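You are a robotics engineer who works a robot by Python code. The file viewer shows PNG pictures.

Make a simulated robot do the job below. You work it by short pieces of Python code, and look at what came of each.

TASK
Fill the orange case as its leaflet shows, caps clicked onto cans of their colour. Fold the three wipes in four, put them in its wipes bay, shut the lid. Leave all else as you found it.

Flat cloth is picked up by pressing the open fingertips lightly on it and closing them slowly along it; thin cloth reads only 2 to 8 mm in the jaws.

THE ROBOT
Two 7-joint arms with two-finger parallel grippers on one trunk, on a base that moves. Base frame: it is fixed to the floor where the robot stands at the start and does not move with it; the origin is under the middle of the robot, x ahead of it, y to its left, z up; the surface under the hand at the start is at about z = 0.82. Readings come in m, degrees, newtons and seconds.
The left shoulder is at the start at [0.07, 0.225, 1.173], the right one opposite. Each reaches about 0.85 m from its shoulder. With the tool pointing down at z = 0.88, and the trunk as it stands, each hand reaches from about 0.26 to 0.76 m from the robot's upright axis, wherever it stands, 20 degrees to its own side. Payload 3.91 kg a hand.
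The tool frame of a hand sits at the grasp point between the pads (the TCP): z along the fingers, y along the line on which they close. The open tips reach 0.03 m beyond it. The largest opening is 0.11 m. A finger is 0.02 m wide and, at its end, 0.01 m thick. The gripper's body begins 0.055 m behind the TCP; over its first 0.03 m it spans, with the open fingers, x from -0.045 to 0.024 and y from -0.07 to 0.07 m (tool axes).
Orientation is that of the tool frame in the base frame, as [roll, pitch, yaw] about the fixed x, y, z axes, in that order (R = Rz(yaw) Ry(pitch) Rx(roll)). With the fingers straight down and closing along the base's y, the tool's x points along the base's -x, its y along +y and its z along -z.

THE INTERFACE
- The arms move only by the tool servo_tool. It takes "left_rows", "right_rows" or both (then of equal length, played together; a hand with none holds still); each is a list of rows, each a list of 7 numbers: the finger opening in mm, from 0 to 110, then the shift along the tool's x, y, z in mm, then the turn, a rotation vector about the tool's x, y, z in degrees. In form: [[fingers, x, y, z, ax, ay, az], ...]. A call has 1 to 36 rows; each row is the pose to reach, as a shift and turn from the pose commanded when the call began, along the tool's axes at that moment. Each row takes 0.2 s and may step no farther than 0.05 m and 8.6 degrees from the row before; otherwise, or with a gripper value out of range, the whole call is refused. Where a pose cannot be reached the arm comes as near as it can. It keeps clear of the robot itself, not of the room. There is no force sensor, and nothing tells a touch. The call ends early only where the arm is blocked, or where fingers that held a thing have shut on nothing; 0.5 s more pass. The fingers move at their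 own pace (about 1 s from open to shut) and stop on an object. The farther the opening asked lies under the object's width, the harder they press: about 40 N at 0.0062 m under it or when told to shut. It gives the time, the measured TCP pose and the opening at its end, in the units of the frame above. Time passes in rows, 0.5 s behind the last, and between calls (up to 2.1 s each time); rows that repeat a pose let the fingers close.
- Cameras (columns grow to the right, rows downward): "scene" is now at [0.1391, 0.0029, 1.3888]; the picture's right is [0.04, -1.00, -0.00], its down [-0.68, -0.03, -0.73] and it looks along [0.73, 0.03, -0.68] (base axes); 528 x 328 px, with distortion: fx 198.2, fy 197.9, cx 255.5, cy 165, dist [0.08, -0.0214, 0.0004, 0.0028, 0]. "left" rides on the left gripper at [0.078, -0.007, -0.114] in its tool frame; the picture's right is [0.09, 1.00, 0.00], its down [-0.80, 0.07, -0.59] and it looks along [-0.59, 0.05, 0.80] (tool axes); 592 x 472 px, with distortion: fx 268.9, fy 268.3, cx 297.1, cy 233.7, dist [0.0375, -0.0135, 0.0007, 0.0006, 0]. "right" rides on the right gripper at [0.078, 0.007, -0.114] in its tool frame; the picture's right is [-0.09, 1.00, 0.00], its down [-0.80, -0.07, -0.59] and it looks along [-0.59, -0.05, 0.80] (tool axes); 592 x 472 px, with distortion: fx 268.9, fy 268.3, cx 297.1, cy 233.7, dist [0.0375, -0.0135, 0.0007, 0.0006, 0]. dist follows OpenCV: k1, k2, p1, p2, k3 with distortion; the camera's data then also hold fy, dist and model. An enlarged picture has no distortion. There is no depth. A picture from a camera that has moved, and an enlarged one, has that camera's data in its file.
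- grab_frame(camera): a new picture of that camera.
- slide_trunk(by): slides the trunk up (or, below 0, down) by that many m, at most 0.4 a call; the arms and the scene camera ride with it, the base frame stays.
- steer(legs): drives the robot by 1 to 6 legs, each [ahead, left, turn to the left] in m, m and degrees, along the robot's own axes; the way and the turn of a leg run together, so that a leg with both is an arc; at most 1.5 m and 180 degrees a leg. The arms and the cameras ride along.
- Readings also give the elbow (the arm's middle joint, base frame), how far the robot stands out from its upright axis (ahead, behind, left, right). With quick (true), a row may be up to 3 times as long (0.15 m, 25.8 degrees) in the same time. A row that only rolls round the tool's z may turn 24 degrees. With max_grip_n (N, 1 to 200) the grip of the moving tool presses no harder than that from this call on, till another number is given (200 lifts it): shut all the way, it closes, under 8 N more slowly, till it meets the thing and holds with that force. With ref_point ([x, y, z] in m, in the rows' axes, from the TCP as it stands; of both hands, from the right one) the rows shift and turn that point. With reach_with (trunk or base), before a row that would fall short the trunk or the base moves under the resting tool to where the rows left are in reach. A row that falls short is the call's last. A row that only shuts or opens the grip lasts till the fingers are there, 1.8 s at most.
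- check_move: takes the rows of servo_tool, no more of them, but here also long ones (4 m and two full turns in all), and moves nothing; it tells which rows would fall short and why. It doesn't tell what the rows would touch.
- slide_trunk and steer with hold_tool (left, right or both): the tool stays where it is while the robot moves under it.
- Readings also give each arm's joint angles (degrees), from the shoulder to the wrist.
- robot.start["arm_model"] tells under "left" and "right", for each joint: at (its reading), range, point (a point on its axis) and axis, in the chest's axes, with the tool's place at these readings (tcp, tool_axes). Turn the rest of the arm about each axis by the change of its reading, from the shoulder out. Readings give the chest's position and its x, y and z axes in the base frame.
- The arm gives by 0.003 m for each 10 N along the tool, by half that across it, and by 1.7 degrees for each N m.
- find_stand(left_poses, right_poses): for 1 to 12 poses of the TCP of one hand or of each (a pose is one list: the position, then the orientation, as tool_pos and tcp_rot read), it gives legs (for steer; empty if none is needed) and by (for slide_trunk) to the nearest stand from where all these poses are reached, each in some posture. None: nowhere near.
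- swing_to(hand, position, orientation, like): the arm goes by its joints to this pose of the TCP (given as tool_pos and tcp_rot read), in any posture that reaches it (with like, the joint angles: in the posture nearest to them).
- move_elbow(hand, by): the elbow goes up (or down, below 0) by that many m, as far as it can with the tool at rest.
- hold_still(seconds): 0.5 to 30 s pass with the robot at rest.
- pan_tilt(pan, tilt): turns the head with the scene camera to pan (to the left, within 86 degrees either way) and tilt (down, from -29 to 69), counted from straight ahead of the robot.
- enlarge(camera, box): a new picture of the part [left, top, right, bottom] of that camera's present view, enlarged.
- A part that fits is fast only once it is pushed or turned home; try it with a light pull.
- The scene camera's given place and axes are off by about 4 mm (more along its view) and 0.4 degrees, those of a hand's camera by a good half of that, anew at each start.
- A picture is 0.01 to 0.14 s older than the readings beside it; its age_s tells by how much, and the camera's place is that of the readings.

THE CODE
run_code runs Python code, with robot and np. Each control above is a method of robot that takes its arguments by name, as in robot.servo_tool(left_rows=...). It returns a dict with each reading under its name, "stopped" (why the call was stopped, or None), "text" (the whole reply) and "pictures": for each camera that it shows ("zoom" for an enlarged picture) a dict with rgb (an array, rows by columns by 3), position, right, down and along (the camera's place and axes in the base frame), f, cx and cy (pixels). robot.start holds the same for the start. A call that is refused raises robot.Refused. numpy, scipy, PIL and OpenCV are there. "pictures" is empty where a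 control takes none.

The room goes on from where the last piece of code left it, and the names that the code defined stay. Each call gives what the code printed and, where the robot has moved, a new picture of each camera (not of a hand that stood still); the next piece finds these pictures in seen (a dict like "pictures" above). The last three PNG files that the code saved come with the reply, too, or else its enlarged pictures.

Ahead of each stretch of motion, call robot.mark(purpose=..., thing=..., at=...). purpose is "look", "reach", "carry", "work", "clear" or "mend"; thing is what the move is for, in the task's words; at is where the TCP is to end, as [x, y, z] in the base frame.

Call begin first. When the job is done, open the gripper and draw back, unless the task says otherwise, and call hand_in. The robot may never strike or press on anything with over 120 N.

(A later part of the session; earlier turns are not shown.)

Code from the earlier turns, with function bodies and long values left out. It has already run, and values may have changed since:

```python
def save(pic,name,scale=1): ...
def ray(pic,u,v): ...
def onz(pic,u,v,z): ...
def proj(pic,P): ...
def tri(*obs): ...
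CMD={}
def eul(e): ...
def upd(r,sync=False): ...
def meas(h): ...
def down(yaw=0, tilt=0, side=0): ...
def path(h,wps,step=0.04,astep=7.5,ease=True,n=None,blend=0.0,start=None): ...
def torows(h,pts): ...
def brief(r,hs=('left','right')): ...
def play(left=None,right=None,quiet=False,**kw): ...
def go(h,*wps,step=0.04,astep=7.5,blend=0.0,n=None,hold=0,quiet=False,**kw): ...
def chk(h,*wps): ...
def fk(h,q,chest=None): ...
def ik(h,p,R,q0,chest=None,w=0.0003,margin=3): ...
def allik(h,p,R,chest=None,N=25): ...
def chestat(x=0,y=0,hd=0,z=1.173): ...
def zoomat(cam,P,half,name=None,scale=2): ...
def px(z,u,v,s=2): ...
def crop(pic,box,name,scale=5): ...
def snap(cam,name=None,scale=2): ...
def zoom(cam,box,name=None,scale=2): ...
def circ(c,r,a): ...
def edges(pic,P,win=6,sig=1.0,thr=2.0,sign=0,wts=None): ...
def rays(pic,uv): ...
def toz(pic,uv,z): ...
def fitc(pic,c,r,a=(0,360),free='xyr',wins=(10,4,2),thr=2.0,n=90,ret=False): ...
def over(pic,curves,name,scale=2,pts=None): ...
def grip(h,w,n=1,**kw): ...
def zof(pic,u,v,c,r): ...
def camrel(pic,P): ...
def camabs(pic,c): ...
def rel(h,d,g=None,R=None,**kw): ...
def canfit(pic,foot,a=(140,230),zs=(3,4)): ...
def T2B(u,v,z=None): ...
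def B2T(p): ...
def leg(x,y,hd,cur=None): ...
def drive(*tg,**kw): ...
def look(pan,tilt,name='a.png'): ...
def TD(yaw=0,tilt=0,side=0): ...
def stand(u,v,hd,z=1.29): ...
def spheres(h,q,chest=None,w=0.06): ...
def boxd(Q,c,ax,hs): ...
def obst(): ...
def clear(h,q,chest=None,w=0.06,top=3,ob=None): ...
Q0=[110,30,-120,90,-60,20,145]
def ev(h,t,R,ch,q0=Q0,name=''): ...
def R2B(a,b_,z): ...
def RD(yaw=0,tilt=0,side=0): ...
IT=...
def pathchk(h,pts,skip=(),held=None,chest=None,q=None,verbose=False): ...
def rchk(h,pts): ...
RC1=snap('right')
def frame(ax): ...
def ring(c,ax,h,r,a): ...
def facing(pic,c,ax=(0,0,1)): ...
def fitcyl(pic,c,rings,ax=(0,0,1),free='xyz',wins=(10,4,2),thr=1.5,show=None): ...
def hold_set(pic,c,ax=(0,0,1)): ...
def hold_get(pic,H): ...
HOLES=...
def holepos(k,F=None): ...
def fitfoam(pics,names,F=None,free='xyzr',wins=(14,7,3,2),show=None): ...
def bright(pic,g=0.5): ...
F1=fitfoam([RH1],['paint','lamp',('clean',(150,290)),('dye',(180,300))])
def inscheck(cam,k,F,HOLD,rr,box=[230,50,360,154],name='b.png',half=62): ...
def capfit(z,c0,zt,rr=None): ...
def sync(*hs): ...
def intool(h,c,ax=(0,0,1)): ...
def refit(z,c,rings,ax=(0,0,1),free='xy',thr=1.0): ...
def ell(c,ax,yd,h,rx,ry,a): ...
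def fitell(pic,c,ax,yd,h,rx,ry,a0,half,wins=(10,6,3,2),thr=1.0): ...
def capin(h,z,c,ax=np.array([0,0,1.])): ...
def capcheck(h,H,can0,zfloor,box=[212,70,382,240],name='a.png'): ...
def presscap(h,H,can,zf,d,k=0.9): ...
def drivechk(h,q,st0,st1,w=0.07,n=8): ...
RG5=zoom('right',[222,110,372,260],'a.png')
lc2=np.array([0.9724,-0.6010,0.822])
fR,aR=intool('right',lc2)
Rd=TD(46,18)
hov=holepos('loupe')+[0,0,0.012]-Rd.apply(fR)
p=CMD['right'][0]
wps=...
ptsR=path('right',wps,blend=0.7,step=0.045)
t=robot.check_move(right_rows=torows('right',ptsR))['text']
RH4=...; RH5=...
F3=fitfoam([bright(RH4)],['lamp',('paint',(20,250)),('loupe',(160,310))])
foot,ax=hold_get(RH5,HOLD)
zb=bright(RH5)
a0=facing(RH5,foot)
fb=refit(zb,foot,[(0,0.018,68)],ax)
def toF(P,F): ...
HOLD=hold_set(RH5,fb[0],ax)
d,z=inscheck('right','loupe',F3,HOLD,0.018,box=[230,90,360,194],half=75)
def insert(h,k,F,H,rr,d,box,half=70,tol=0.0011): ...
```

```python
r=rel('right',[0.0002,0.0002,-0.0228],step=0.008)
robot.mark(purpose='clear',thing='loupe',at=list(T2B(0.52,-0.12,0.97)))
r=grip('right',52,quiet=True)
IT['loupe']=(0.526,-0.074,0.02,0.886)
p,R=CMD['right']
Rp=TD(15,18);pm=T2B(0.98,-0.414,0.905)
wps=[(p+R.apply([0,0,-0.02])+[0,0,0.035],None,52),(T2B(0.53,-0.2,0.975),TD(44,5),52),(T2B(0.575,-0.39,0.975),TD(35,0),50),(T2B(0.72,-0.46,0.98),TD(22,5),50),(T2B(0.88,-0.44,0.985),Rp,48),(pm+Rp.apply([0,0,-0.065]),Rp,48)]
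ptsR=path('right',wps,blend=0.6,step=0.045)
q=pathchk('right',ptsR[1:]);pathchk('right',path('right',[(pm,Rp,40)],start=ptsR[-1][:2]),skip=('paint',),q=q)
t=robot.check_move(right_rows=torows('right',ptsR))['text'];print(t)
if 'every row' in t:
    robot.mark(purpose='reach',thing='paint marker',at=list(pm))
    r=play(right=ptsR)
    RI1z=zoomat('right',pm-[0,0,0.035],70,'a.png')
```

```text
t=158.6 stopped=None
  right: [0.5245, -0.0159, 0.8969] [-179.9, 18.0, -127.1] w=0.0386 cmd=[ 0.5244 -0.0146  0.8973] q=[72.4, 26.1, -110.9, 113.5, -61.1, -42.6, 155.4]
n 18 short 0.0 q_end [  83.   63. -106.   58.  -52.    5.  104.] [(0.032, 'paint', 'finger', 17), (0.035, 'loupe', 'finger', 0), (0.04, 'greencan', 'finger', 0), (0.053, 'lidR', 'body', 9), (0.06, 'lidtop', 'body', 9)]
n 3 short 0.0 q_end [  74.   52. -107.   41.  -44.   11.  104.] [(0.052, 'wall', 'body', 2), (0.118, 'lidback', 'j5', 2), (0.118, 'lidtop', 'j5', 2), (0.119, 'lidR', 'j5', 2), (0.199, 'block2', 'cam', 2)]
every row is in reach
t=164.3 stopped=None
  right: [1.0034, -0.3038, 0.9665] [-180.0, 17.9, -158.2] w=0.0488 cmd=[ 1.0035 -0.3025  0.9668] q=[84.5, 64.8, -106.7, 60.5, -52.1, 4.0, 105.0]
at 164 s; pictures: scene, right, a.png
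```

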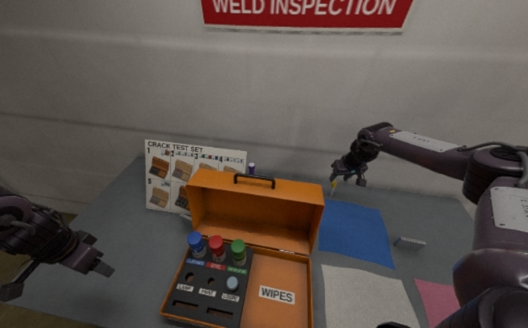

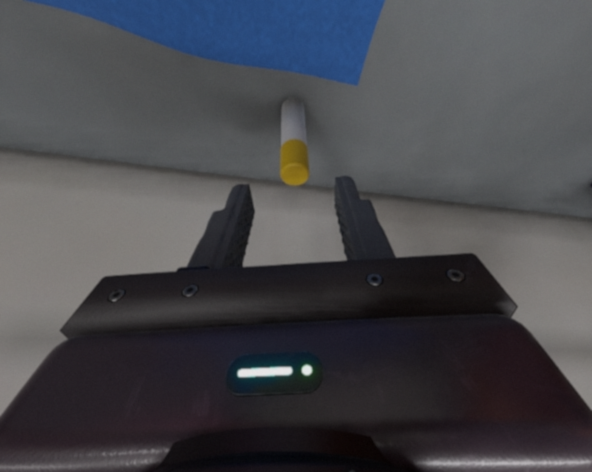

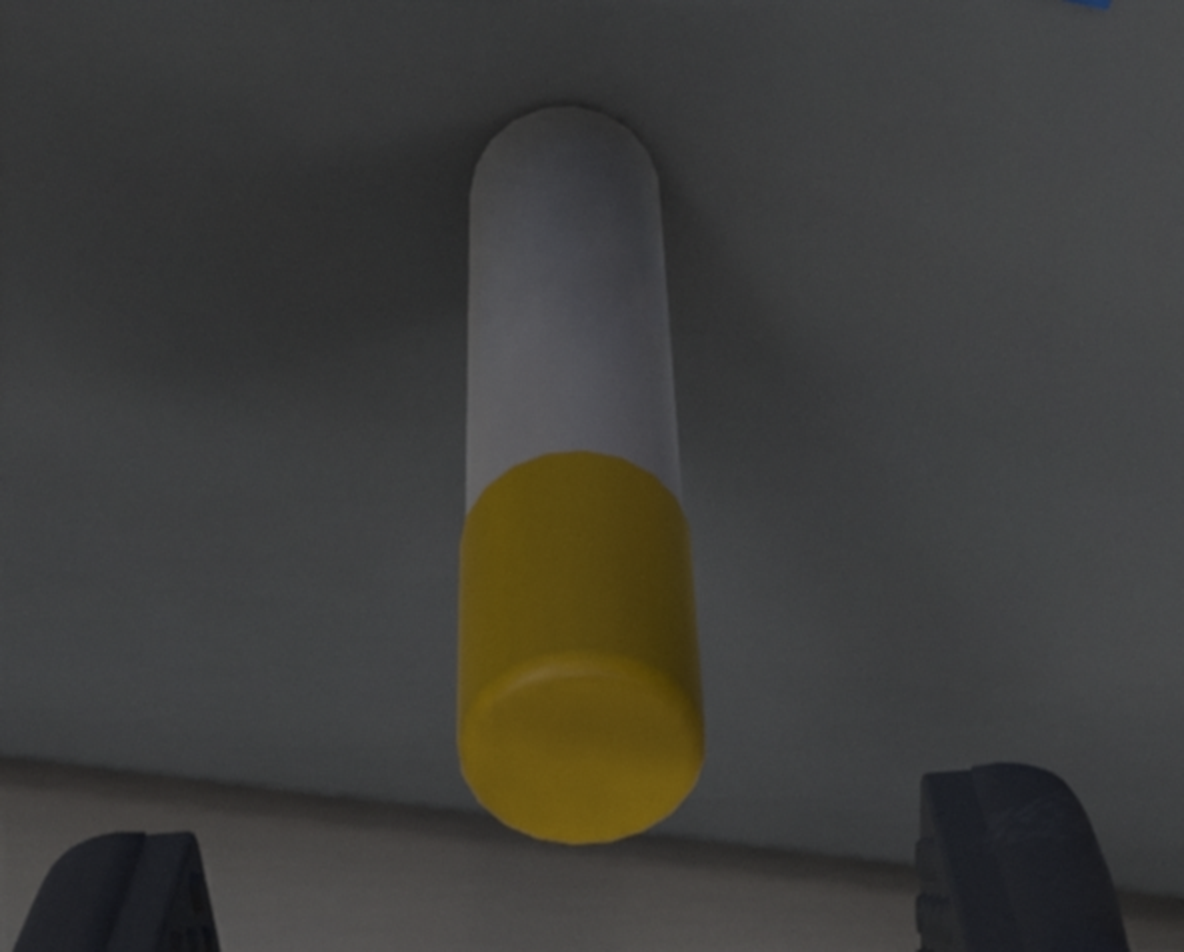

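```python
zb=bright(RI1z,0.7)
n_=onz(*px(RI1z,566,106),0.822);a0=facing(RI1z,n_);c0=n_-0.01*np.array([np.cos(np.radians(a0)),np.sin(np.radians(a0)),0])
ft=fitc(zb,c0,0.01,a=(a0-80,a0+80),wins=(8,4,2),thr=1);print(ft,B2T(ft[0]))
hcap=zof(*px(RI1z,577,451),ft[0][:2],0.0103)-0.822;print('cap lower edge',hcap)
for z in(0.905,0.908,0.911): print(z,fitc(zb,onz(*px(RI1z,582,750),z),0.0102,a=(a0+90,a0+270),wins=(8,4,2)))
pc=ft[0];off=meas('right')[0]-CMD['right'][0]
tr=pc+[0,0,0.071]-Rp.apply([0,-0.002,0.014])-0.5*off;print(tr)
r=go('right',(tr+Rp.apply([0,0,-0.03]),Rp,44),(tr,Rp,40),step=0.025)
r=grip('right',10,max_grip_n=15)
RG6=zoom('right',[232,90,362,240],'a.png');zb=bright(RG6,0.7)
ff=refit(zb,pc,[(0,ft[1],75)]);print(ff,refit(zb,pc,[(hcap,0.0103,75)]))
```

```text
(array([ 1.0236, -0.2967,  0.822 ]), np.float64(0.00995), 90, 0.03) [ 0.9813 -0.4158  0.822 ]
cap lower edge 0.05808503440550894
0.905 (array([ 1.0259, -0.2962,  0.905 ]), np.float64(0.00991), 85, 0.07)
0.908 (array([ 1.0234, -0.297 ,  0.908 ]), np.float64(0.0097), 85, 0.07)
0.911 (array([ 1.0208, -0.2978,  0.911 ]), np.float64(0.0095), 85, 0.06)
[ 1.0189 -0.2958  0.9065]
t=166.1 stopped=None
  right: [1.0186, -0.2971, 0.9064] [179.9, 18.2, -158.2] w=0.0398 cmd=[ 1.0189 -0.2958  0.9065] q=[75.1, 55.9, -106.3, 46.9, -44.4, 8.8, 104.2]
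t=168.6 stopped=None
  right: [1.0185, -0.297, 0.9072] [-179.9, 18.2, -158.1] w=0.0202 cmd=[ 1.0189 -0.2958  0.9065] q=[75.2, 55.9, -106.2, 47.0, -44.7, 8.6, 104.1]
(array([ 1.0226, -0.297 ,  0.822 ]), array([0., 0., 1.]), 60, 60, 0.01) (array([ 1.0229, -0.297 ,  0.822 ]), array([0., 0., 1.]), 60, 60, 0.039)
at 169 s; pictures: scene, right, a.png
```

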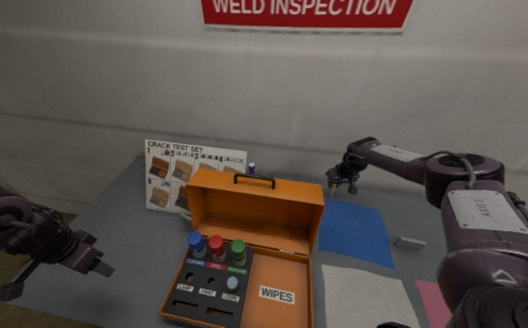

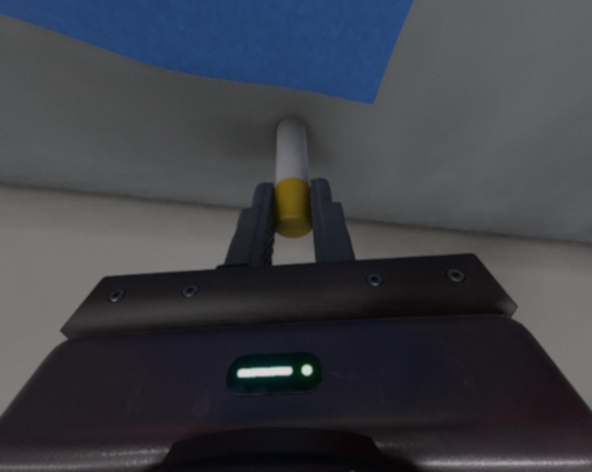

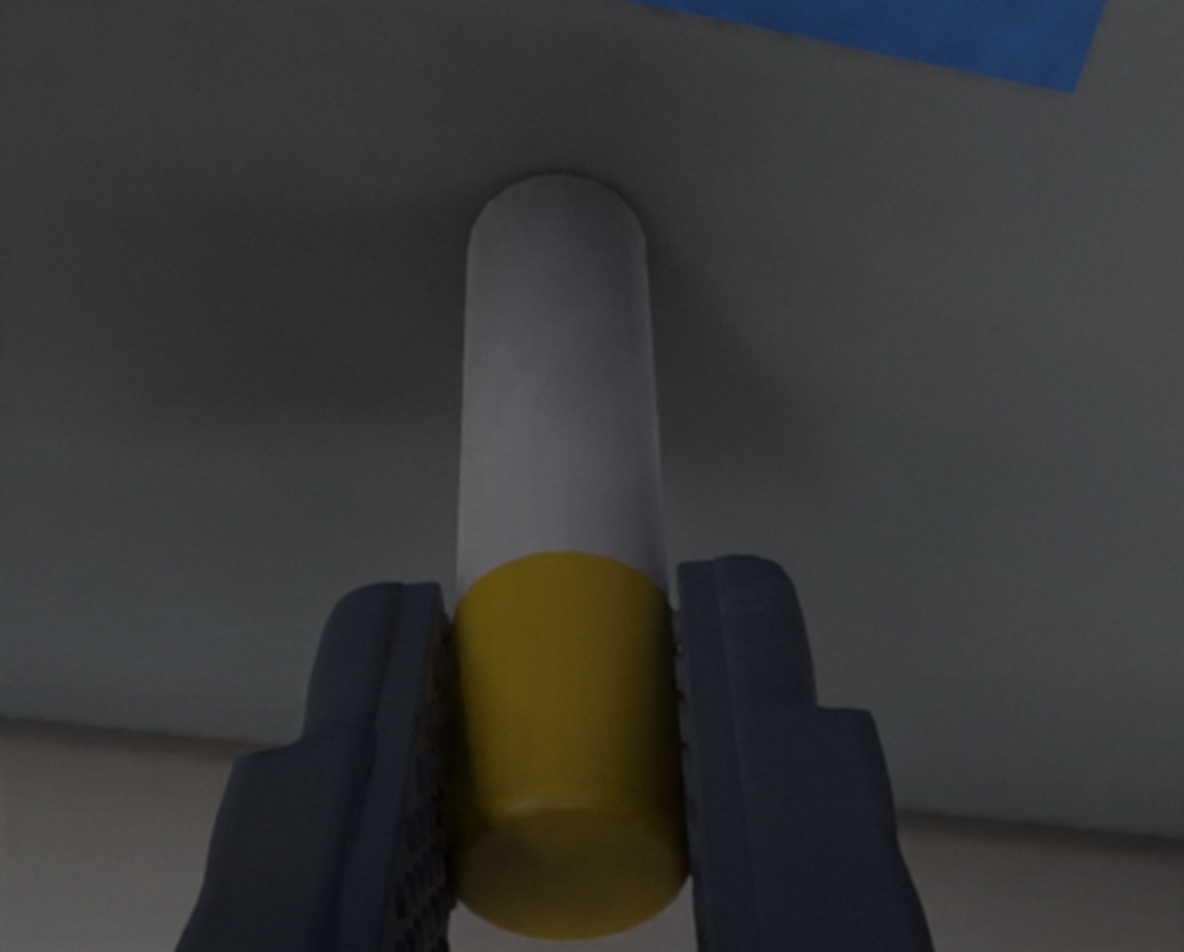

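```python
HOLD=hold_set(RG6,ff[0]);fR,aR=intool('right',ff[0]);del IT['paint'];FOAM=F3
Rd=TD(48,18);hov=holepos('paint')+[0,0,0.012]-Rd.apply(fR)
p=CMD['right'][0]
wps=[(p+[0,0,0.04],),(T2B(0.88,-0.44,0.985),Rp),(T2B(0.72,-0.46,0.985),TD(22,5)),(T2B(0.59,-0.40,0.985),TD(35,0)),(T2B(0.545,-0.25,0.995),TD(45,3)),(T2B(0.51,-0.08,1.0),TD(48,14)),(hov+[0,0,0.04],Rd),(hov+[0,0,0.012],Rd),(hov,Rd)]
ptsR=path('right',wps,blend=0.7,step=0.045)
q=pathchk('right',ptsR,held=[(fR+aR*h,0.011) for h in(0.01,0.03,0.05)])
t=robot.check_move(right_rows=torows('right',ptsR))['text'];print(t)
if 'every row' in t:
    robot.mark(purpose='carry',thing='paint marker',at=list(hov-[0,0,0.04]))
    r=play(right=ptsR)
    RH6=zoom('right',[150,0,500,279])
    F4=fitfoam([bright(RH6)],['lamp',('paint',(160,310))],free='xy')
    d,z=inscheck('right','paint',F4,HOLD,0.00995,box=[240,80,350,168],half=80)
    foot,ax=hold_get(z,HOLD);print(refit(bright(z),foot,[(0,0.00995,75)],ax))
```

```text
n 22 short 0.0 q_end [  79.   15. -104.  106.  -71.  -32.  160.] [(0.026, 'loupe', 'held', 18), (0.035, 'redcan', 'finger', 21), (0.053, 'greencan', 'finger', 18), (0.055, 'lidR', 'body', 8), (0.056, 'wall', 'body', 0)]
every row is in reach
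t=174.1 stopped=None
  right: [0.5187, 0.0571, 0.9513] [179.9, 18.2, -125.2] w=0.0202 cmd=[0.5187 0.0583 0.9517] q=[83.7, 13.7, -108.9, 107.5, -66.9, -29.6, 163.6]
foam [0.6016 0.0697 0.8545 6.4294] 116 136 0.12
hole (array([0.5219, 0.0606, 0.8545]), 0.0107, 90, 0.04) foot [0.5222 0.0598 0.8664] [ 0.0021 -0.0013  1.    ] d [-0.0003  0.0008 -0.0119]
(array([0.522 , 0.0597, 0.8664]), array([ 0.0021, -0.0013,  1.    ]), 60, 60, 0.027)
at 174 s; pictures: scene, right, b.png
```

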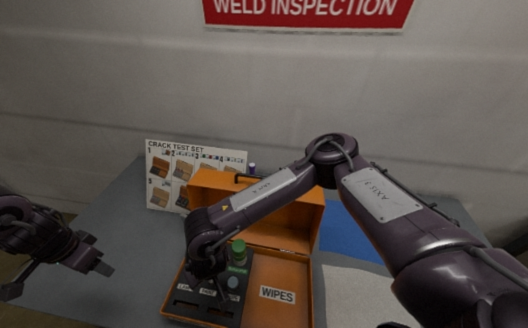

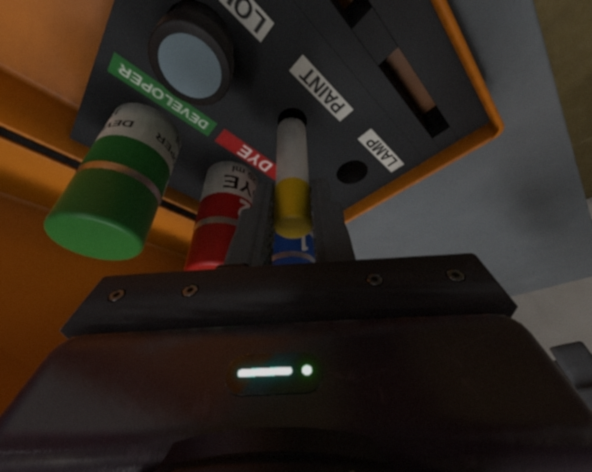

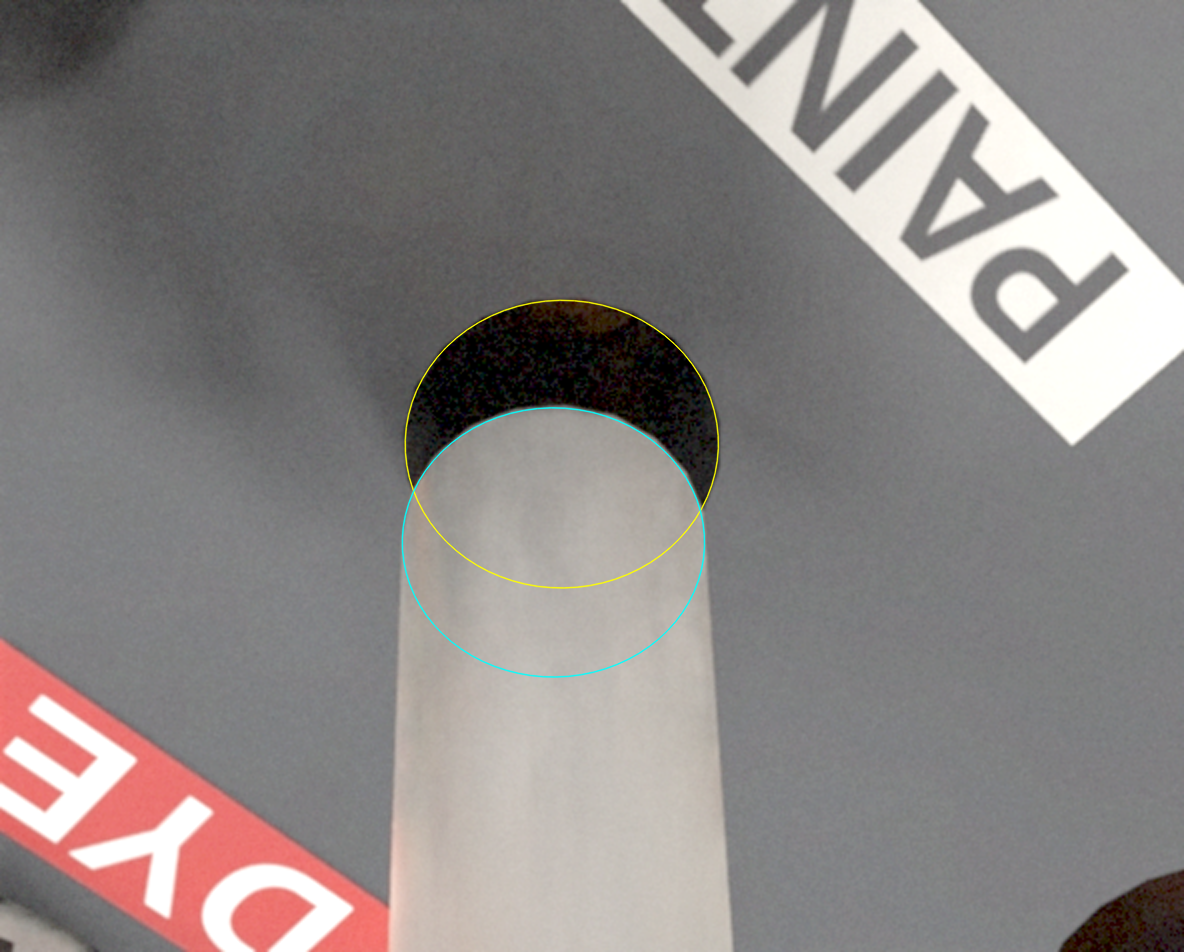

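```python
res=insert('right','paint',F4,HOLD,0.00995,d,[240,80,350,168],half=80)
IT['lamp']=(1.0113,-0.037,0.017,0.926)
for st in [(0.2075,-0.2054,48,1.333),(0.21,-0.14,48,1.333),(0.21,-0.2,55,1.333)]:
    print(st);ch=stand(*st)
    for yw,tl in((48,40),(50,45),(42,35),(55,45)):
        R=TD(yw,tl);P=T2B(1.0113,-0.037,0.912)-R.apply([0,0,0.018])
        q,e,a=ik('right',P,R,Q0,ch,w=0.0001);print(yw,tl,end=' ');pathchk('right',[(P,R,46)],q=q,chest=ch,skip=('lamp',))
```

```text
hole (array([0.522 , 0.0606, 0.8545]), 0.0107, 89, 0.04) foot [0.522  0.0607 0.8567] [ 0.0034 -0.001   1.    ] d [-0.     -0.0001 -0.0022]
t=175.9 stopped=None
  right: [0.5181, 0.058, 0.9337] [-180.0, 18.1, -125.2] w=0.0202 cmd=[0.5184 0.0588 0.9336] q=[81.8, 13.1, -110.2, 105.4, -64.7, -31.1, 161.6]
lag 0.0001
hole (array([0.5218, 0.0605, 0.8545]), 0.0107, 89, 0.03) foot [0.5216 0.0606 0.8485] [ 0.0019 -0.0001  1.    ] d [ 0.0002 -0.0001  0.006 ]
(0.2075, -0.2054, 48, 1.333)
48 40 n 1 short 0.0 q_end [  86.   52. -134.   60.   -8.    5.  115.] [(0.023, 'wall', 'finger', 0), (0.042, 'leaf', 'body', 0), (0.052, 'lidback', 'j5', 0), (0.052, 'lidtop', 'j5', 0), (0.057, 'leafback', 'body', 0)]
50 45 n 1 short 0.0 q_end [  83.   55. -133.   61.   -0.    4.  112.] [(0.022, 'wall', 'finger', 0), (0.04, 'lidtop', 'j5', 0), (0.041, 'lidback', 'j5', 0), (0.042, 'leaf', 'body', 0), (0.062, 'leafback', 'body', 0)]
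42 35 n 1 short 0.0 q_end [  88.   49. -134.   58.  -16.    5.  121.] [(0.023, 'leaf', 'j5', 0), (0.025, 'wall', 'finger', 0), (0.051, 'leafback', 'body', 0), (0.06, 'lidtop', 'j5', 0), (0.061, 'lidback', 'j5', 0)]
55 45 n 1 short 0.0 q_end [  82.   55. -132.   58.    1.    9.  108.] [(0.02, 'wall', 'finger', 0), (0.045, 'leaf', 'body', 0), (0.047, 'lidback', 'j5', 0), (0.047, 'lidtop', 'j5', 0), (0.068, 'leafback', 'body', 0)]
(0.21, -0.14, 48, 1.333)
48 40 n 1 short 0.0 q_end [  88.   62. -136.   66.   -6.    6.  109.] [(0.023, 'wall', 'finger', 0), (0.042, 'leaf', 'body', 0), (0.051, 'lidtop', 'j5', 0), (0.052, 'lidback', 'j5', 0), (0.057, 'leafback', 'body', 0)]
50 45 n 1 short 0.0 q_end [  85.   64. -135.   67.    2.    5.  107.] [(0.022, 'wall', 'finger', 0), (0.039, 'lidback', 'j5', 0), (0.039, 'lidtop', 'j5', 0), (0.042, 'leaf', 'body', 0), (0.062, 'leafback', 'body', 0)]
42 35 n 1 short 0.0 q_end [  91.   60. -137.   66.  -14.    4.  115.] [(0.023, 'leaf', 'j5', 0), (0.025, 'wall', 'finger', 0), (0.051, 'leafback', 'body', 0), (0.062, 'lidback', 'j5', 0), (0.062, 'lidtop', 'j5', 0)]
55 45 n 1 short 0.0 q_end [  83.   64. -134.   64.    3.   11.  103.] [(0.02, 'wall', 'finger', 0), (0.045, 'leaf', 'body', 0), (0.046, 'lidback', 'j5', 0), (0.046, 'lidtop', 'j5', 0), (0.068, 'leafback', 'body', 0)]
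(0.21, -0.2, 55, 1.333)
48 40 n 1 short 0.0 q_end [  89.   65. -137.   67.   -6.    3.  112.] [(0.023, 'wall', 'finger', 0), (0.042, 'leaf', 'body', 0), (0.054, 'lidtop', 'j5', 0), (0.055, 'lidback', 'j5', 0), (0.057, 'leafback', 'body', 0)]
50 45 n 1 short 0.0 q_end [  86.   67. -136.   68.    2.    2.  110.] [(0.022, 'wall', 'finger', 0), (0.042, 'leaf', 'body', 0), (0.043, 'lidback', 'j5', 0), (0.043, 'lidtop', 'j5', 0), (0.062, 'leafback', 'body', 0)]
42 35 n 1 short 0.0 q_end [  91.   63. -137.   66.  -15.    2.  119.] [(0.023, 'leaf', 'j5', 0), (0.025, 'wall', 'finger', 0), (0.051, 'leafback', 'body', 0), (0.064, 'lidback', 'j5', 0), (0.064, 'lidtop', 'j5', 0)]
55 45 n 1 short 0.0 q_end [  84.   67. -135.   65.    3.    7.  106.] [(0.02, 'wall', 'finger', 0), (0.045, 'leaf', 'body', 0), (0.049, 'lidback', 'j5', 0), (0.049, 'lidtop', 'j5', 0), (0.068, 'leafback', 'body', 0)]
at 176 s; pictures: scene, right, a.png, b.png
```

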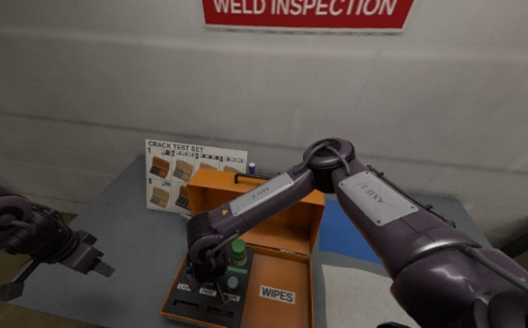

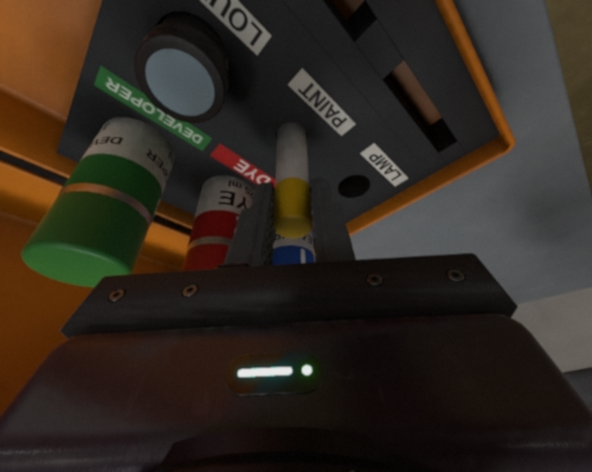

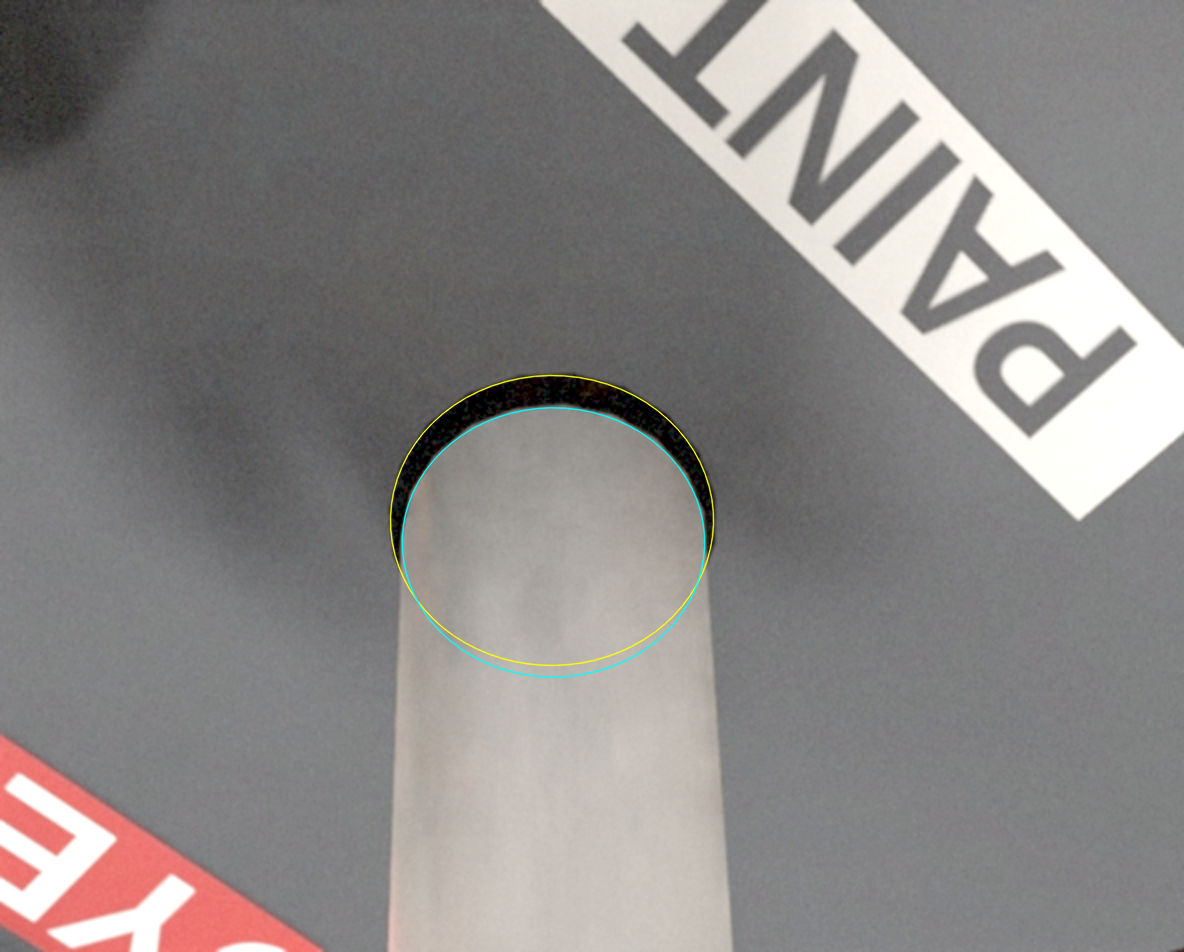

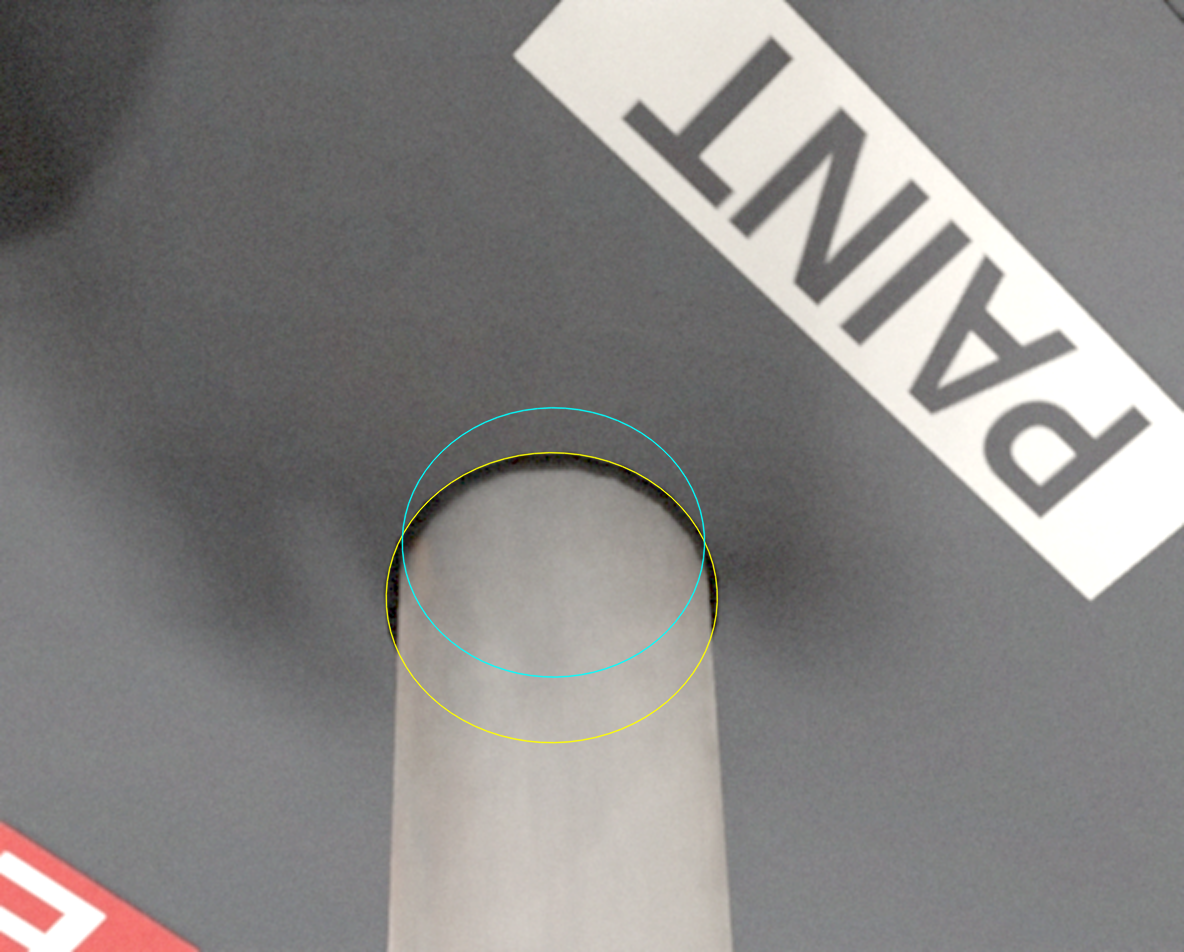

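```python
r=rel('right',[0.0001,0,-0.0232],step=0.008)
robot.mark(purpose='clear',thing='paint marker',at=list(T2B(0.52,-0.08,0.99)))
r=grip('right',36,quiet=True)
IT['paint']=(0.526,-0.002,0.011,0.913)
p,R=CMD['right']
wps=[(p+R.apply([0,0,-0.02])+[0,0,0.04],None,38),(T2B(0.525,-0.18,0.985),TD(45,5),42),(T2B(0.575,-0.39,0.975),TD(35,0),46),(T2B(0.73,-0.46,0.99),TD(28,15),48),(T2B(0.925,-0.41,1.01),TD(30,38),48)]
ptsR=path('right',wps,blend=0.6,step=0.045)
q=pathchk('right',ptsR[1:]);rchk('right',ptsR)
st0=(0.19,-0.2226,30.2,1.333);st1=(0.2075,-0.2054,48,1.333)
drivechk('right',q,st0,st1,w=0.048,n=12)
```

```text
t=177.0 stopped=None
  right: [0.5184, 0.058, 0.9112] [179.8, 18.0, -125.2] w=0.0202 cmd=[0.5185 0.0588 0.9104] q=[79.3, 12.9, -111.9, 102.7, -61.3, -32.5, 158.5]
n 19 short 0.0 q_end [  92.   86. -115.   88.  -29.   -1.   93.] [(0.024, 'paint', 'finger', 0), (0.03, 'greencan', 'finger', 1), (0.035, 'redcan', 'finger', 0), (0.054, 'loupe', 'finger', 0), (0.058, 'lidR', 'body', 11)]
every row is in reach
[(0.046, 'lidback', 'cam'), (0.047, 'lidR', 'cam'), (0.047, 'lidback', 'cam'), (0.048, 'lidR', 'cam')] ends [ 0.9629 -0.1672  1.0104]
at 178 s; pictures: scene, right
```

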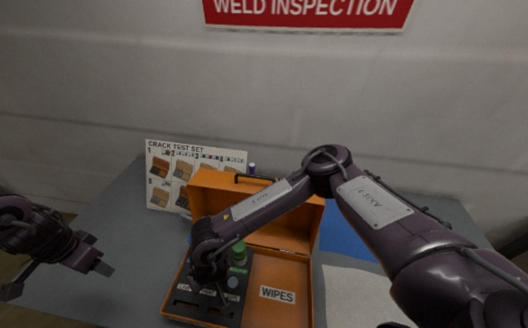

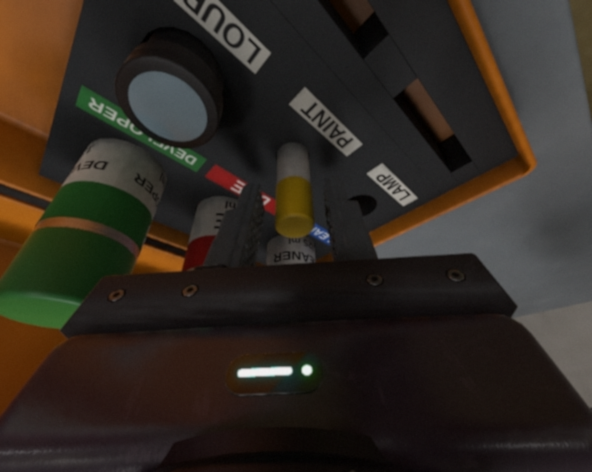

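```python
robot.mark(purpose='reach',thing='lamp',at=list(T2B(1.003,-0.046,0.926)))
r=play(right=ptsR)
r=drive((0.2075,-0.2054,48));brief(r,('right',));print(B2T(meas('right')[0]))
RJ1=snap('right');RJ1z=zoomat('right',T2B(1.011,-0.037,0.875),70,'a.png')
SJ=zoom('scene',[270,130,400,211],'b.png')
```

```text
t=182.9 stopped=None
  right: [0.9666, -0.2986, 1.0098] [-179.9, 37.9, -143.2] w=0.0462 cmd=[ 0.967  -0.2976  1.01  ] q=[91.2, 86.8, -113.4, 88.9, -29.8, -1.4, 92.4]
legs [[0.0247, 0.0024, 17.8]] took 2.0 at [ 0.2064 -0.2041] 48.7 stopped None
t=184.9 stopped=None
  right: [0.9757, -0.0396, 1.0095] [-179.9, 37.9, -125.0] w=0.0462 cmd=[ 0.9757 -0.0396  1.0095] q=[91.2, 86.7, -113.4, 88.9, -29.8, -1.4, 92.4]
[ 0.9641 -0.1548  1.0095]
at 185 s; pictures: scene, right, left, a.png, b.png
```

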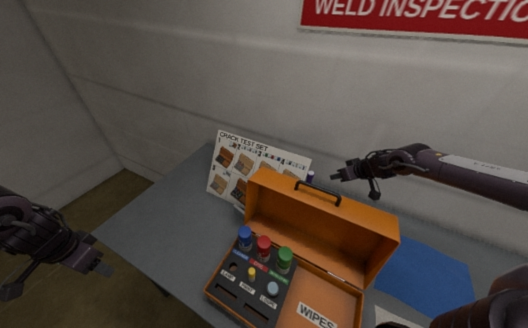

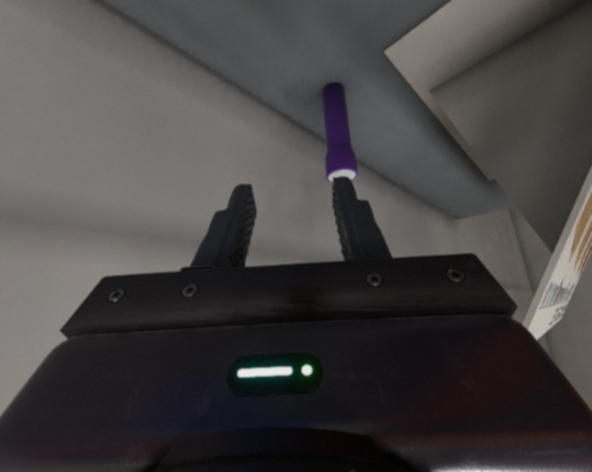

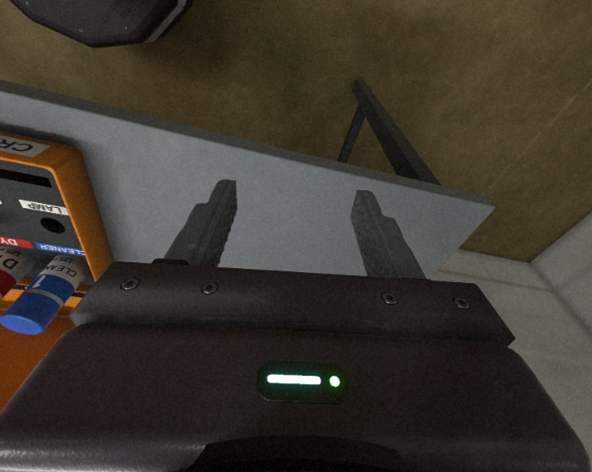

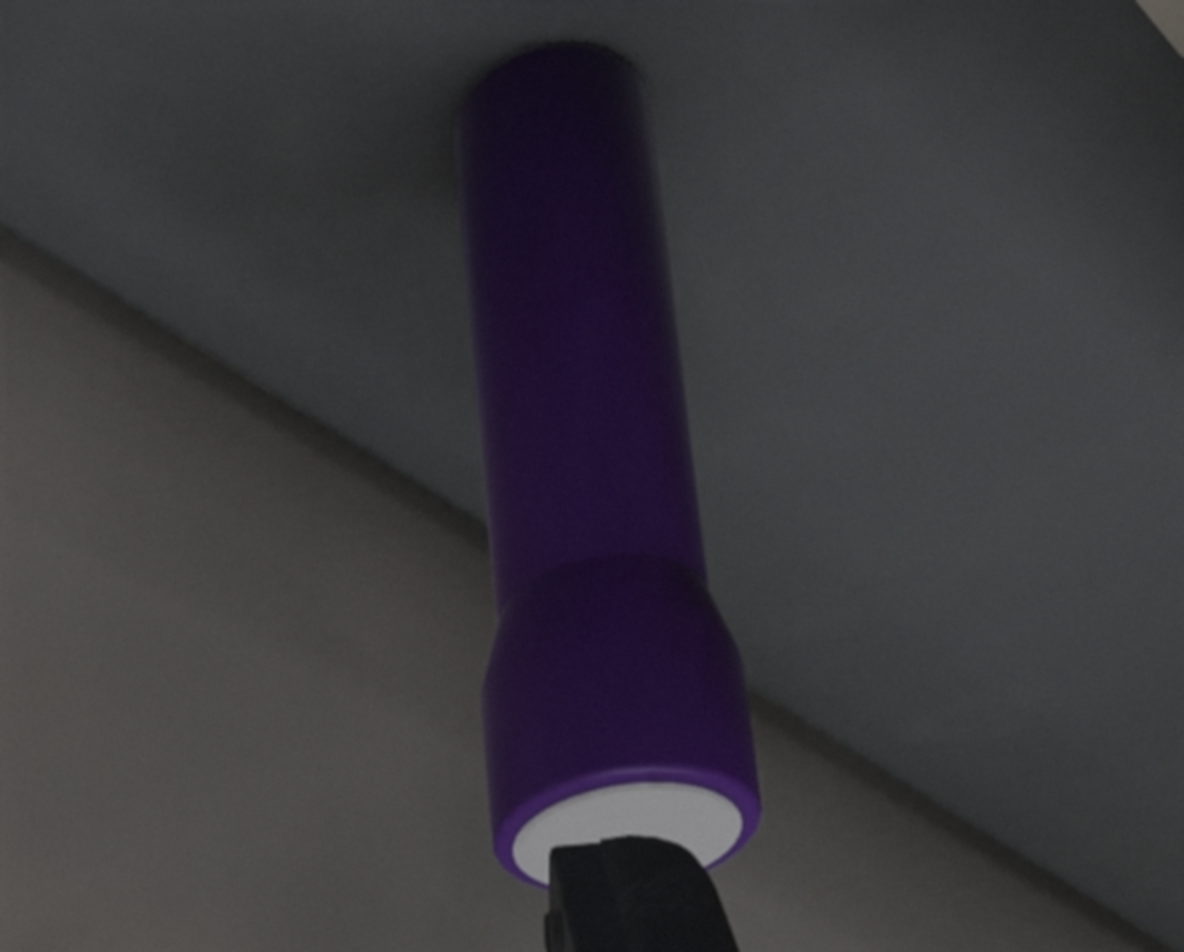

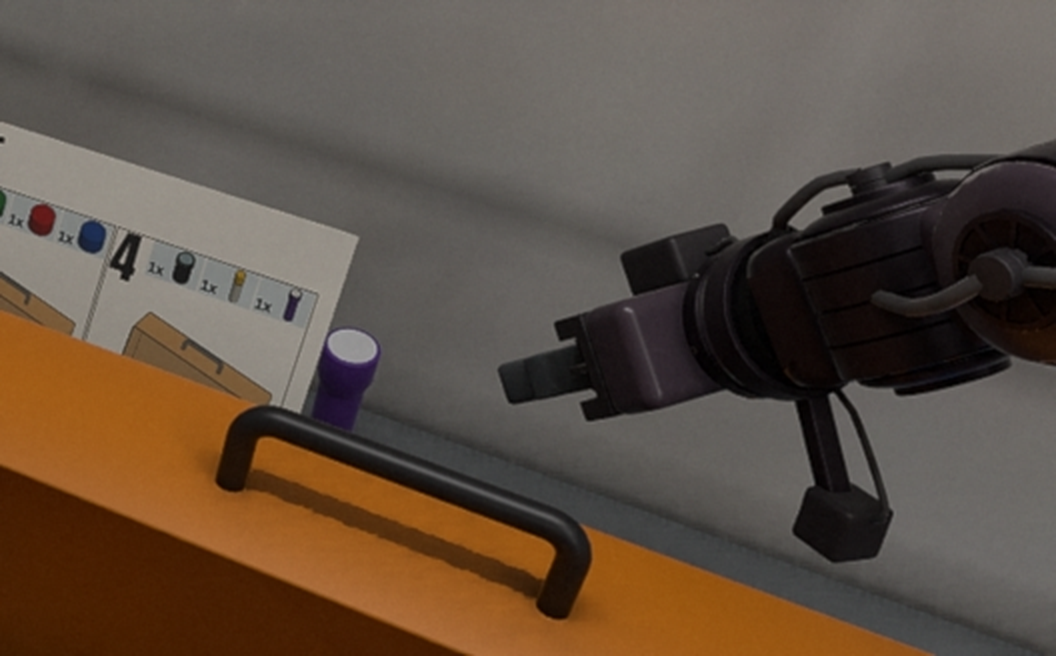

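```python
zb=bright(RJ1z,0.7)
n_=onz(*px(RJ1z,560,42),0.822);a0=facing(RJ1z,n_);c0=n_-0.013*np.array([np.cos(np.radians(a0)),np.sin(np.radians(a0)),0])
ft=fitc(zb,c0,0.013,a=(a0-70,a0+70),free='xy',wins=(8,4,2),thr=1);print(ft,B2T(ft[0]))
for z in(0.918,0.922,0.926):
    c=onz(*px(RJ1z,627,835),z);f_=fitc(zb,c,0.013,a=(a0-110,a0+110),wins=(8,4,2));print(z,f_,B2T(f_[0]))
print('tri',B2T(tri(px(RJ1z,627,836),(RC1,507,243))[0]))
print('head lower edge',zof(*px(RJ1z,620,554),ft[0][:2],0.0131))
print('leaflet top corner',B2T(tri((RJ1,533,340),px(SJ,358,237))[0]),tri((RJ1,533,340),px(SJ,358,237))[1])
lp=ft[0]
Rp=TD(48,40)
tr=np.array([*lp[:2],0.911])-Rp.apply([0,-0.002,0.016]);print(B2T(tr))
pts=path('right',[(tr+Rp.apply([0,0,-0.075]),Rp,50),(tr+Rp.apply([0,0,-0.05]),Rp,50)],step=0.035)
q=pathchk('right',pts);pathchk('right',path('right',[(tr,Rp,48)],start=pts[-1][:2]),skip=('lamp',),q=q);rchk('right',pts+[(tr,Rp,48)])
```

```text
(array([1.0084, 0.0818, 0.822 ]), 0.013, 82, 0.11) [ 1.011  -0.0382  0.822 ]
0.918 (array([1.0159, 0.0952, 0.918 ]), np.float64(0.01452), 90, 0.02) [ 1.02   -0.0258  0.918 ]
0.922 (array([1.0123, 0.0881, 0.922 ]), np.float64(0.01409), 90, 0.02) [ 1.0156 -0.0324  0.922 ]
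0.926 (array([1.0087, 0.0811, 0.926 ]), np.float64(0.01366), 90, 0.01) [ 1.0112 -0.0389  0.926 ]
tri [ 1.0104 -0.0394  0.9256]
head lower edge 0.8958923933119899
leaflet top corner [ 0.9002 -0.0367  1.0784] [3.6, 3.6]
[ 1.0026 -0.0445  0.9233]
n 5 short 0.0 q_end [  83.   68. -115.   75.  -19.   -2.  101.] [(0.014, 'leaf', 'body', 3), (0.022, 'lamp', 'finger', 4), (0.044, 'wall', 'finger', 4), (0.057, 'lidback', 'j5', 3), (0.057, 'lidtop', 'j5', 4)]
n 2 short 0.0 q_end [  76.   58. -114.   61.  -15.    2.  103.] [(0.023, 'wall', 'finger', 1), (0.027, 'leaf', 'body', 0), (0.053, 'lidtop', 'j5', 1), (0.054, 'lidback', 'j5', 1), (0.056, 'leafback', 'body', 1)]
every row is in reach
at 185 s; pictures: scene
```

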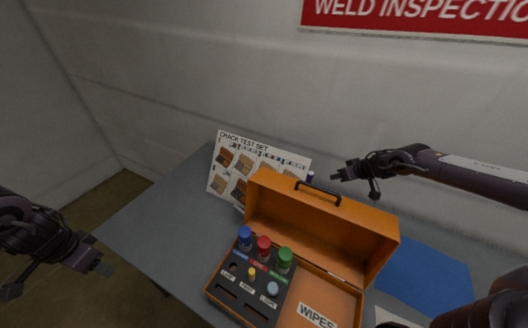

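```python
tr=np.array([*lp[:2],0.914])-Rp.apply([0,-0.002,0.015])
hd=T2B(np.cos(np.radians(48)),np.sin(np.radians(48)),0)
pts=path('right',[(T2B(0.972,-0.115,0.962),Rp,50),(tr-0.04*hd+[0,0,0.008],Rp,50)],step=0.03,blend=0.5)
q=pathchk('right',pts);pathchk('right',path('right',[(tr,Rp,50)],start=pts[-1][:2]),skip=('lamp',),q=q)
r=play(right=pts)
RJ2z=zoom('right',[215,50,385,220],'a.png');zb=bright(RJ2z,0.7)
a0=facing(RJ2z,lp)
f1=fitc(zb,lp,0.013,a=(a0-70,a0+70),free='xy',wins=(10,4,2),thr=1);f2=fitc(zb,[*lp[:2],0.9257],0.0137,a=(a0-110,a0+110),free='xy',wins=(10,4,2));print(f1,f2)
```

```text
n 5 short 0.0 q_end [  79.   67. -116.   73.  -15.   -2.  101.] [(0.02, 'lamp', 'finger', 4), (0.026, 'leaf', 'body', 4), (0.04, 'lidback', 'j5', 4), (0.04, 'lidtop', 'j5', 4), (0.049, 'wall', 'finger', 4)]
n 2 short 0.0 q_end [  77.   58. -115.   61.  -15.    2.  103.] [(0.022, 'wall', 'finger', 1), (0.032, 'leaf', 'body', 0), (0.047, 'lidtop', 'j5', 0), (0.048, 'lidback', 'j5', 0), (0.056, 'leafback', 'body', 1)]
t=187.1 stopped=None
  right: [0.9787, 0.0413, 0.9336] [-179.8, 40.0, -124.8] w=0.0501 cmd=[0.9782 0.0424 0.9335] q=[78.8, 67.8, -114.9, 74.4, -15.2, -2.6, 100.3]
Traceback (most recent call last):
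  File "code15", line 43, in fitc
    s=least_squares(f,x0,loss='cauchy',f_scale=0.25,x_scale=0.001);c,r=un(s.x)
  File "code15", line 41, in f
    cc,rr=un(x);Q=toz(pic,E,cc[2]);return (np.linalg.norm(Q[:,:2]-cc[:2],axis=1)-rr)*1000
                  ~~~^^^^^^^^^^^^^
  File "code15", line 30, in toz
    o,r=rays(pic,uv);return o+r*((z-o[2])/r[:,2])[:,None]
        ~~~~^^^^^^^^
  File "code15", line 26, in rays
    p=cv2.undistortPoints(np.array(uv,float)[:,None,:],K,np.array(d,float))[:,0]
                          ~~~~~~~~~~~~~~~~~~^^^^^^^^^^
IndexError: too many indices for array: array is 1-dimensional, but 2 were indexed
at 187 s; pictures: scene, right, a.png
```

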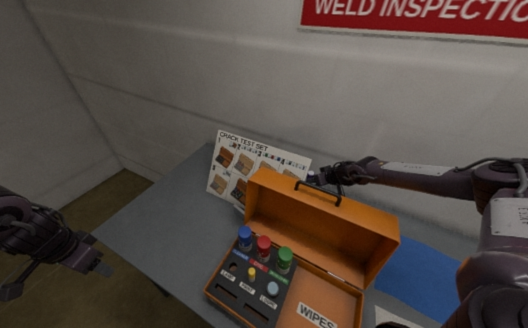

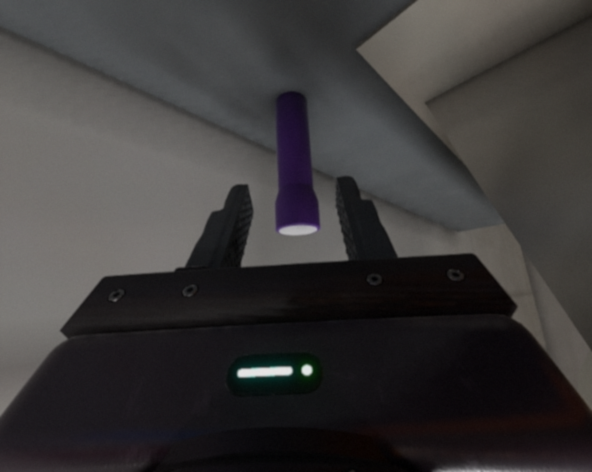

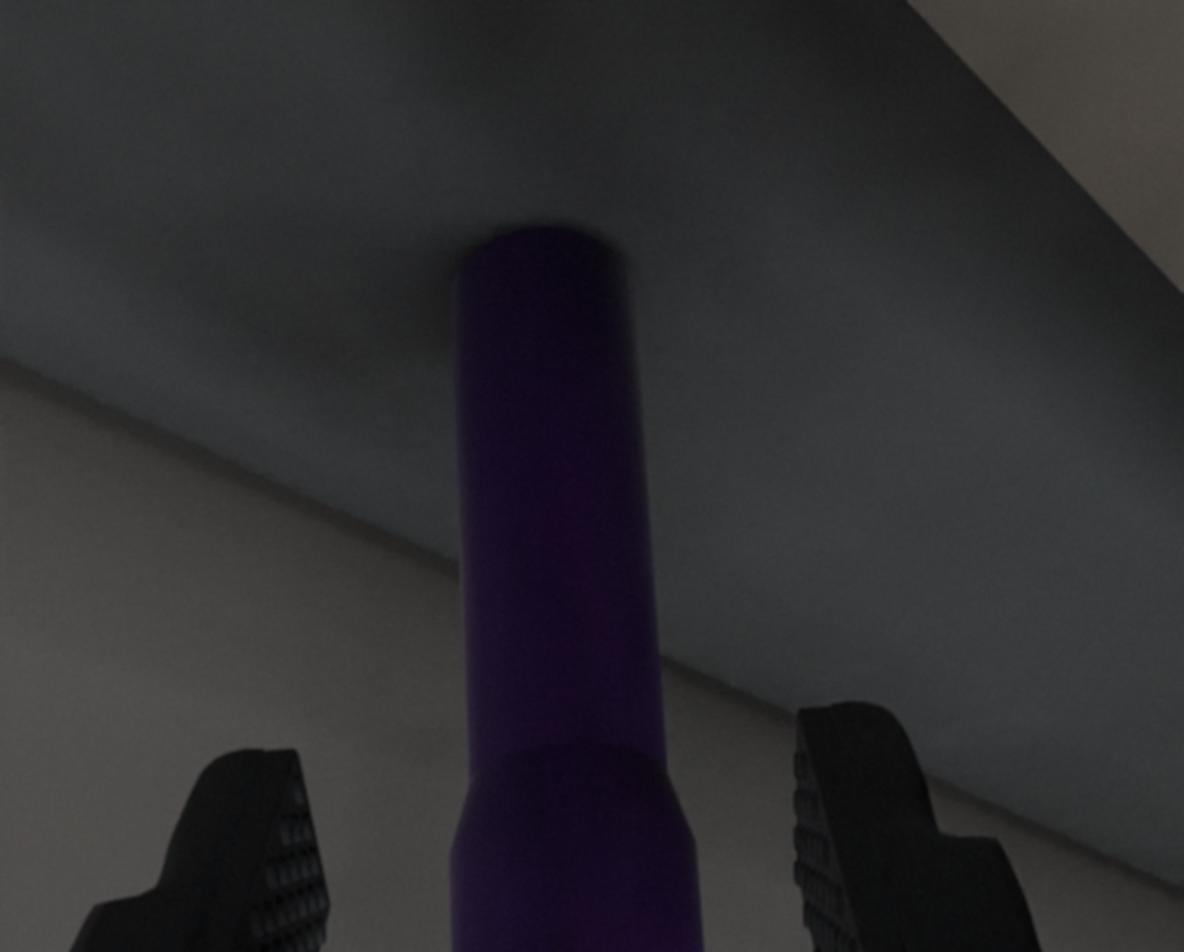

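```python
RJ3z=zoom('right',[205,70,395,260]);zb=bright(RJ3z,0.7)
f1=fitc(zb,lp,0.013,a=(a0-70,a0+70),free='xy',wins=(10,4,2),thr=1)
top=tri((RJ3z,*proj(RJ3z,fitc(zb,[*lp[:2],0.9257],0.0137,a=(a0-170,a0+170),free='xy',wins=(8,4,2))[0])[0]),px(RJ1z,627,836),(RC1,507,243));print(f1,top)
lp=np.array([*(0.5*(f1[0][:2]+top[0][:2])),0.822]);off=meas('right')[0]-CMD['right'][0]
tr=np.array([*lp[:2],0.914])-Rp.apply([0,-0.002,0.015])-0.5*off
r=go('right',(tr,Rp,48),step=0.015)
r=grip('right',15,max_grip_n=20)
RG7=zoom('right',[205,70,395,260],'a.png');zb=bright(RG7,0.7)
print(fitc(zb,lp,0.013,a=(a0-70,a0+70),free='xy',wins=(10,4,2),thr=1))
```

```text
(array([1.0093, 0.0817, 0.822 ]), 0.013, 86, 0.09) (array([1.0076, 0.0797, 0.926 ]), [0.1, 0.5, 0.6])
t=188.2 stopped=None
  right: [1.0013, 0.0742, 0.9259] [-179.9, 39.9, -124.9] w=0.0471 cmd=[1.001  0.0745 0.9254] q=[78.1, 59.1, -116.1, 63.0, -14.8, 1.8, 103.2]
t=189.6 stopped=None
  right: [1.0017, 0.074, 0.9262] [-179.9, 39.9, -125.3] w=0.0308 cmd=[1.001  0.0745 0.9254] q=[78.0, 59.1, -115.9, 63.0, -15.0, 1.5, 103.4]
Traceback (most recent call last):
  File "code15", line 43, in fitc
    s=least_squares(f,x0,loss='cauchy',f_scale=0.25,x_scale=0.001);c,r=un(s.x)
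  File "code15", line 41, in f
    cc,rr=un(x);Q=toz(pic,E,cc[2]);return (np.linalg.norm(Q[:,:2]-cc[:2],axis=1)-rr)*1000
                  ~~~^^^^^^^^^^^^^
  File "code15", line 30, in toz
    o,r=rays(pic,uv);return o+r*((z-o[2])/r[:,2])[:,None]
        ~~~~^^^^^^^^
  File "code15", line 26, in rays
    p=cv2.undistortPoints(np.array(uv,float)[:,None,:],K,np.array(d,float))[:,0]
                          ~~~~~~~~~~~~~~~~~~^^^^^^^^^^
IndexError: too many indices for array: array is 1-dimensional, but 2 were indexed
at 190 s; pictures: scene, right, a.png
```

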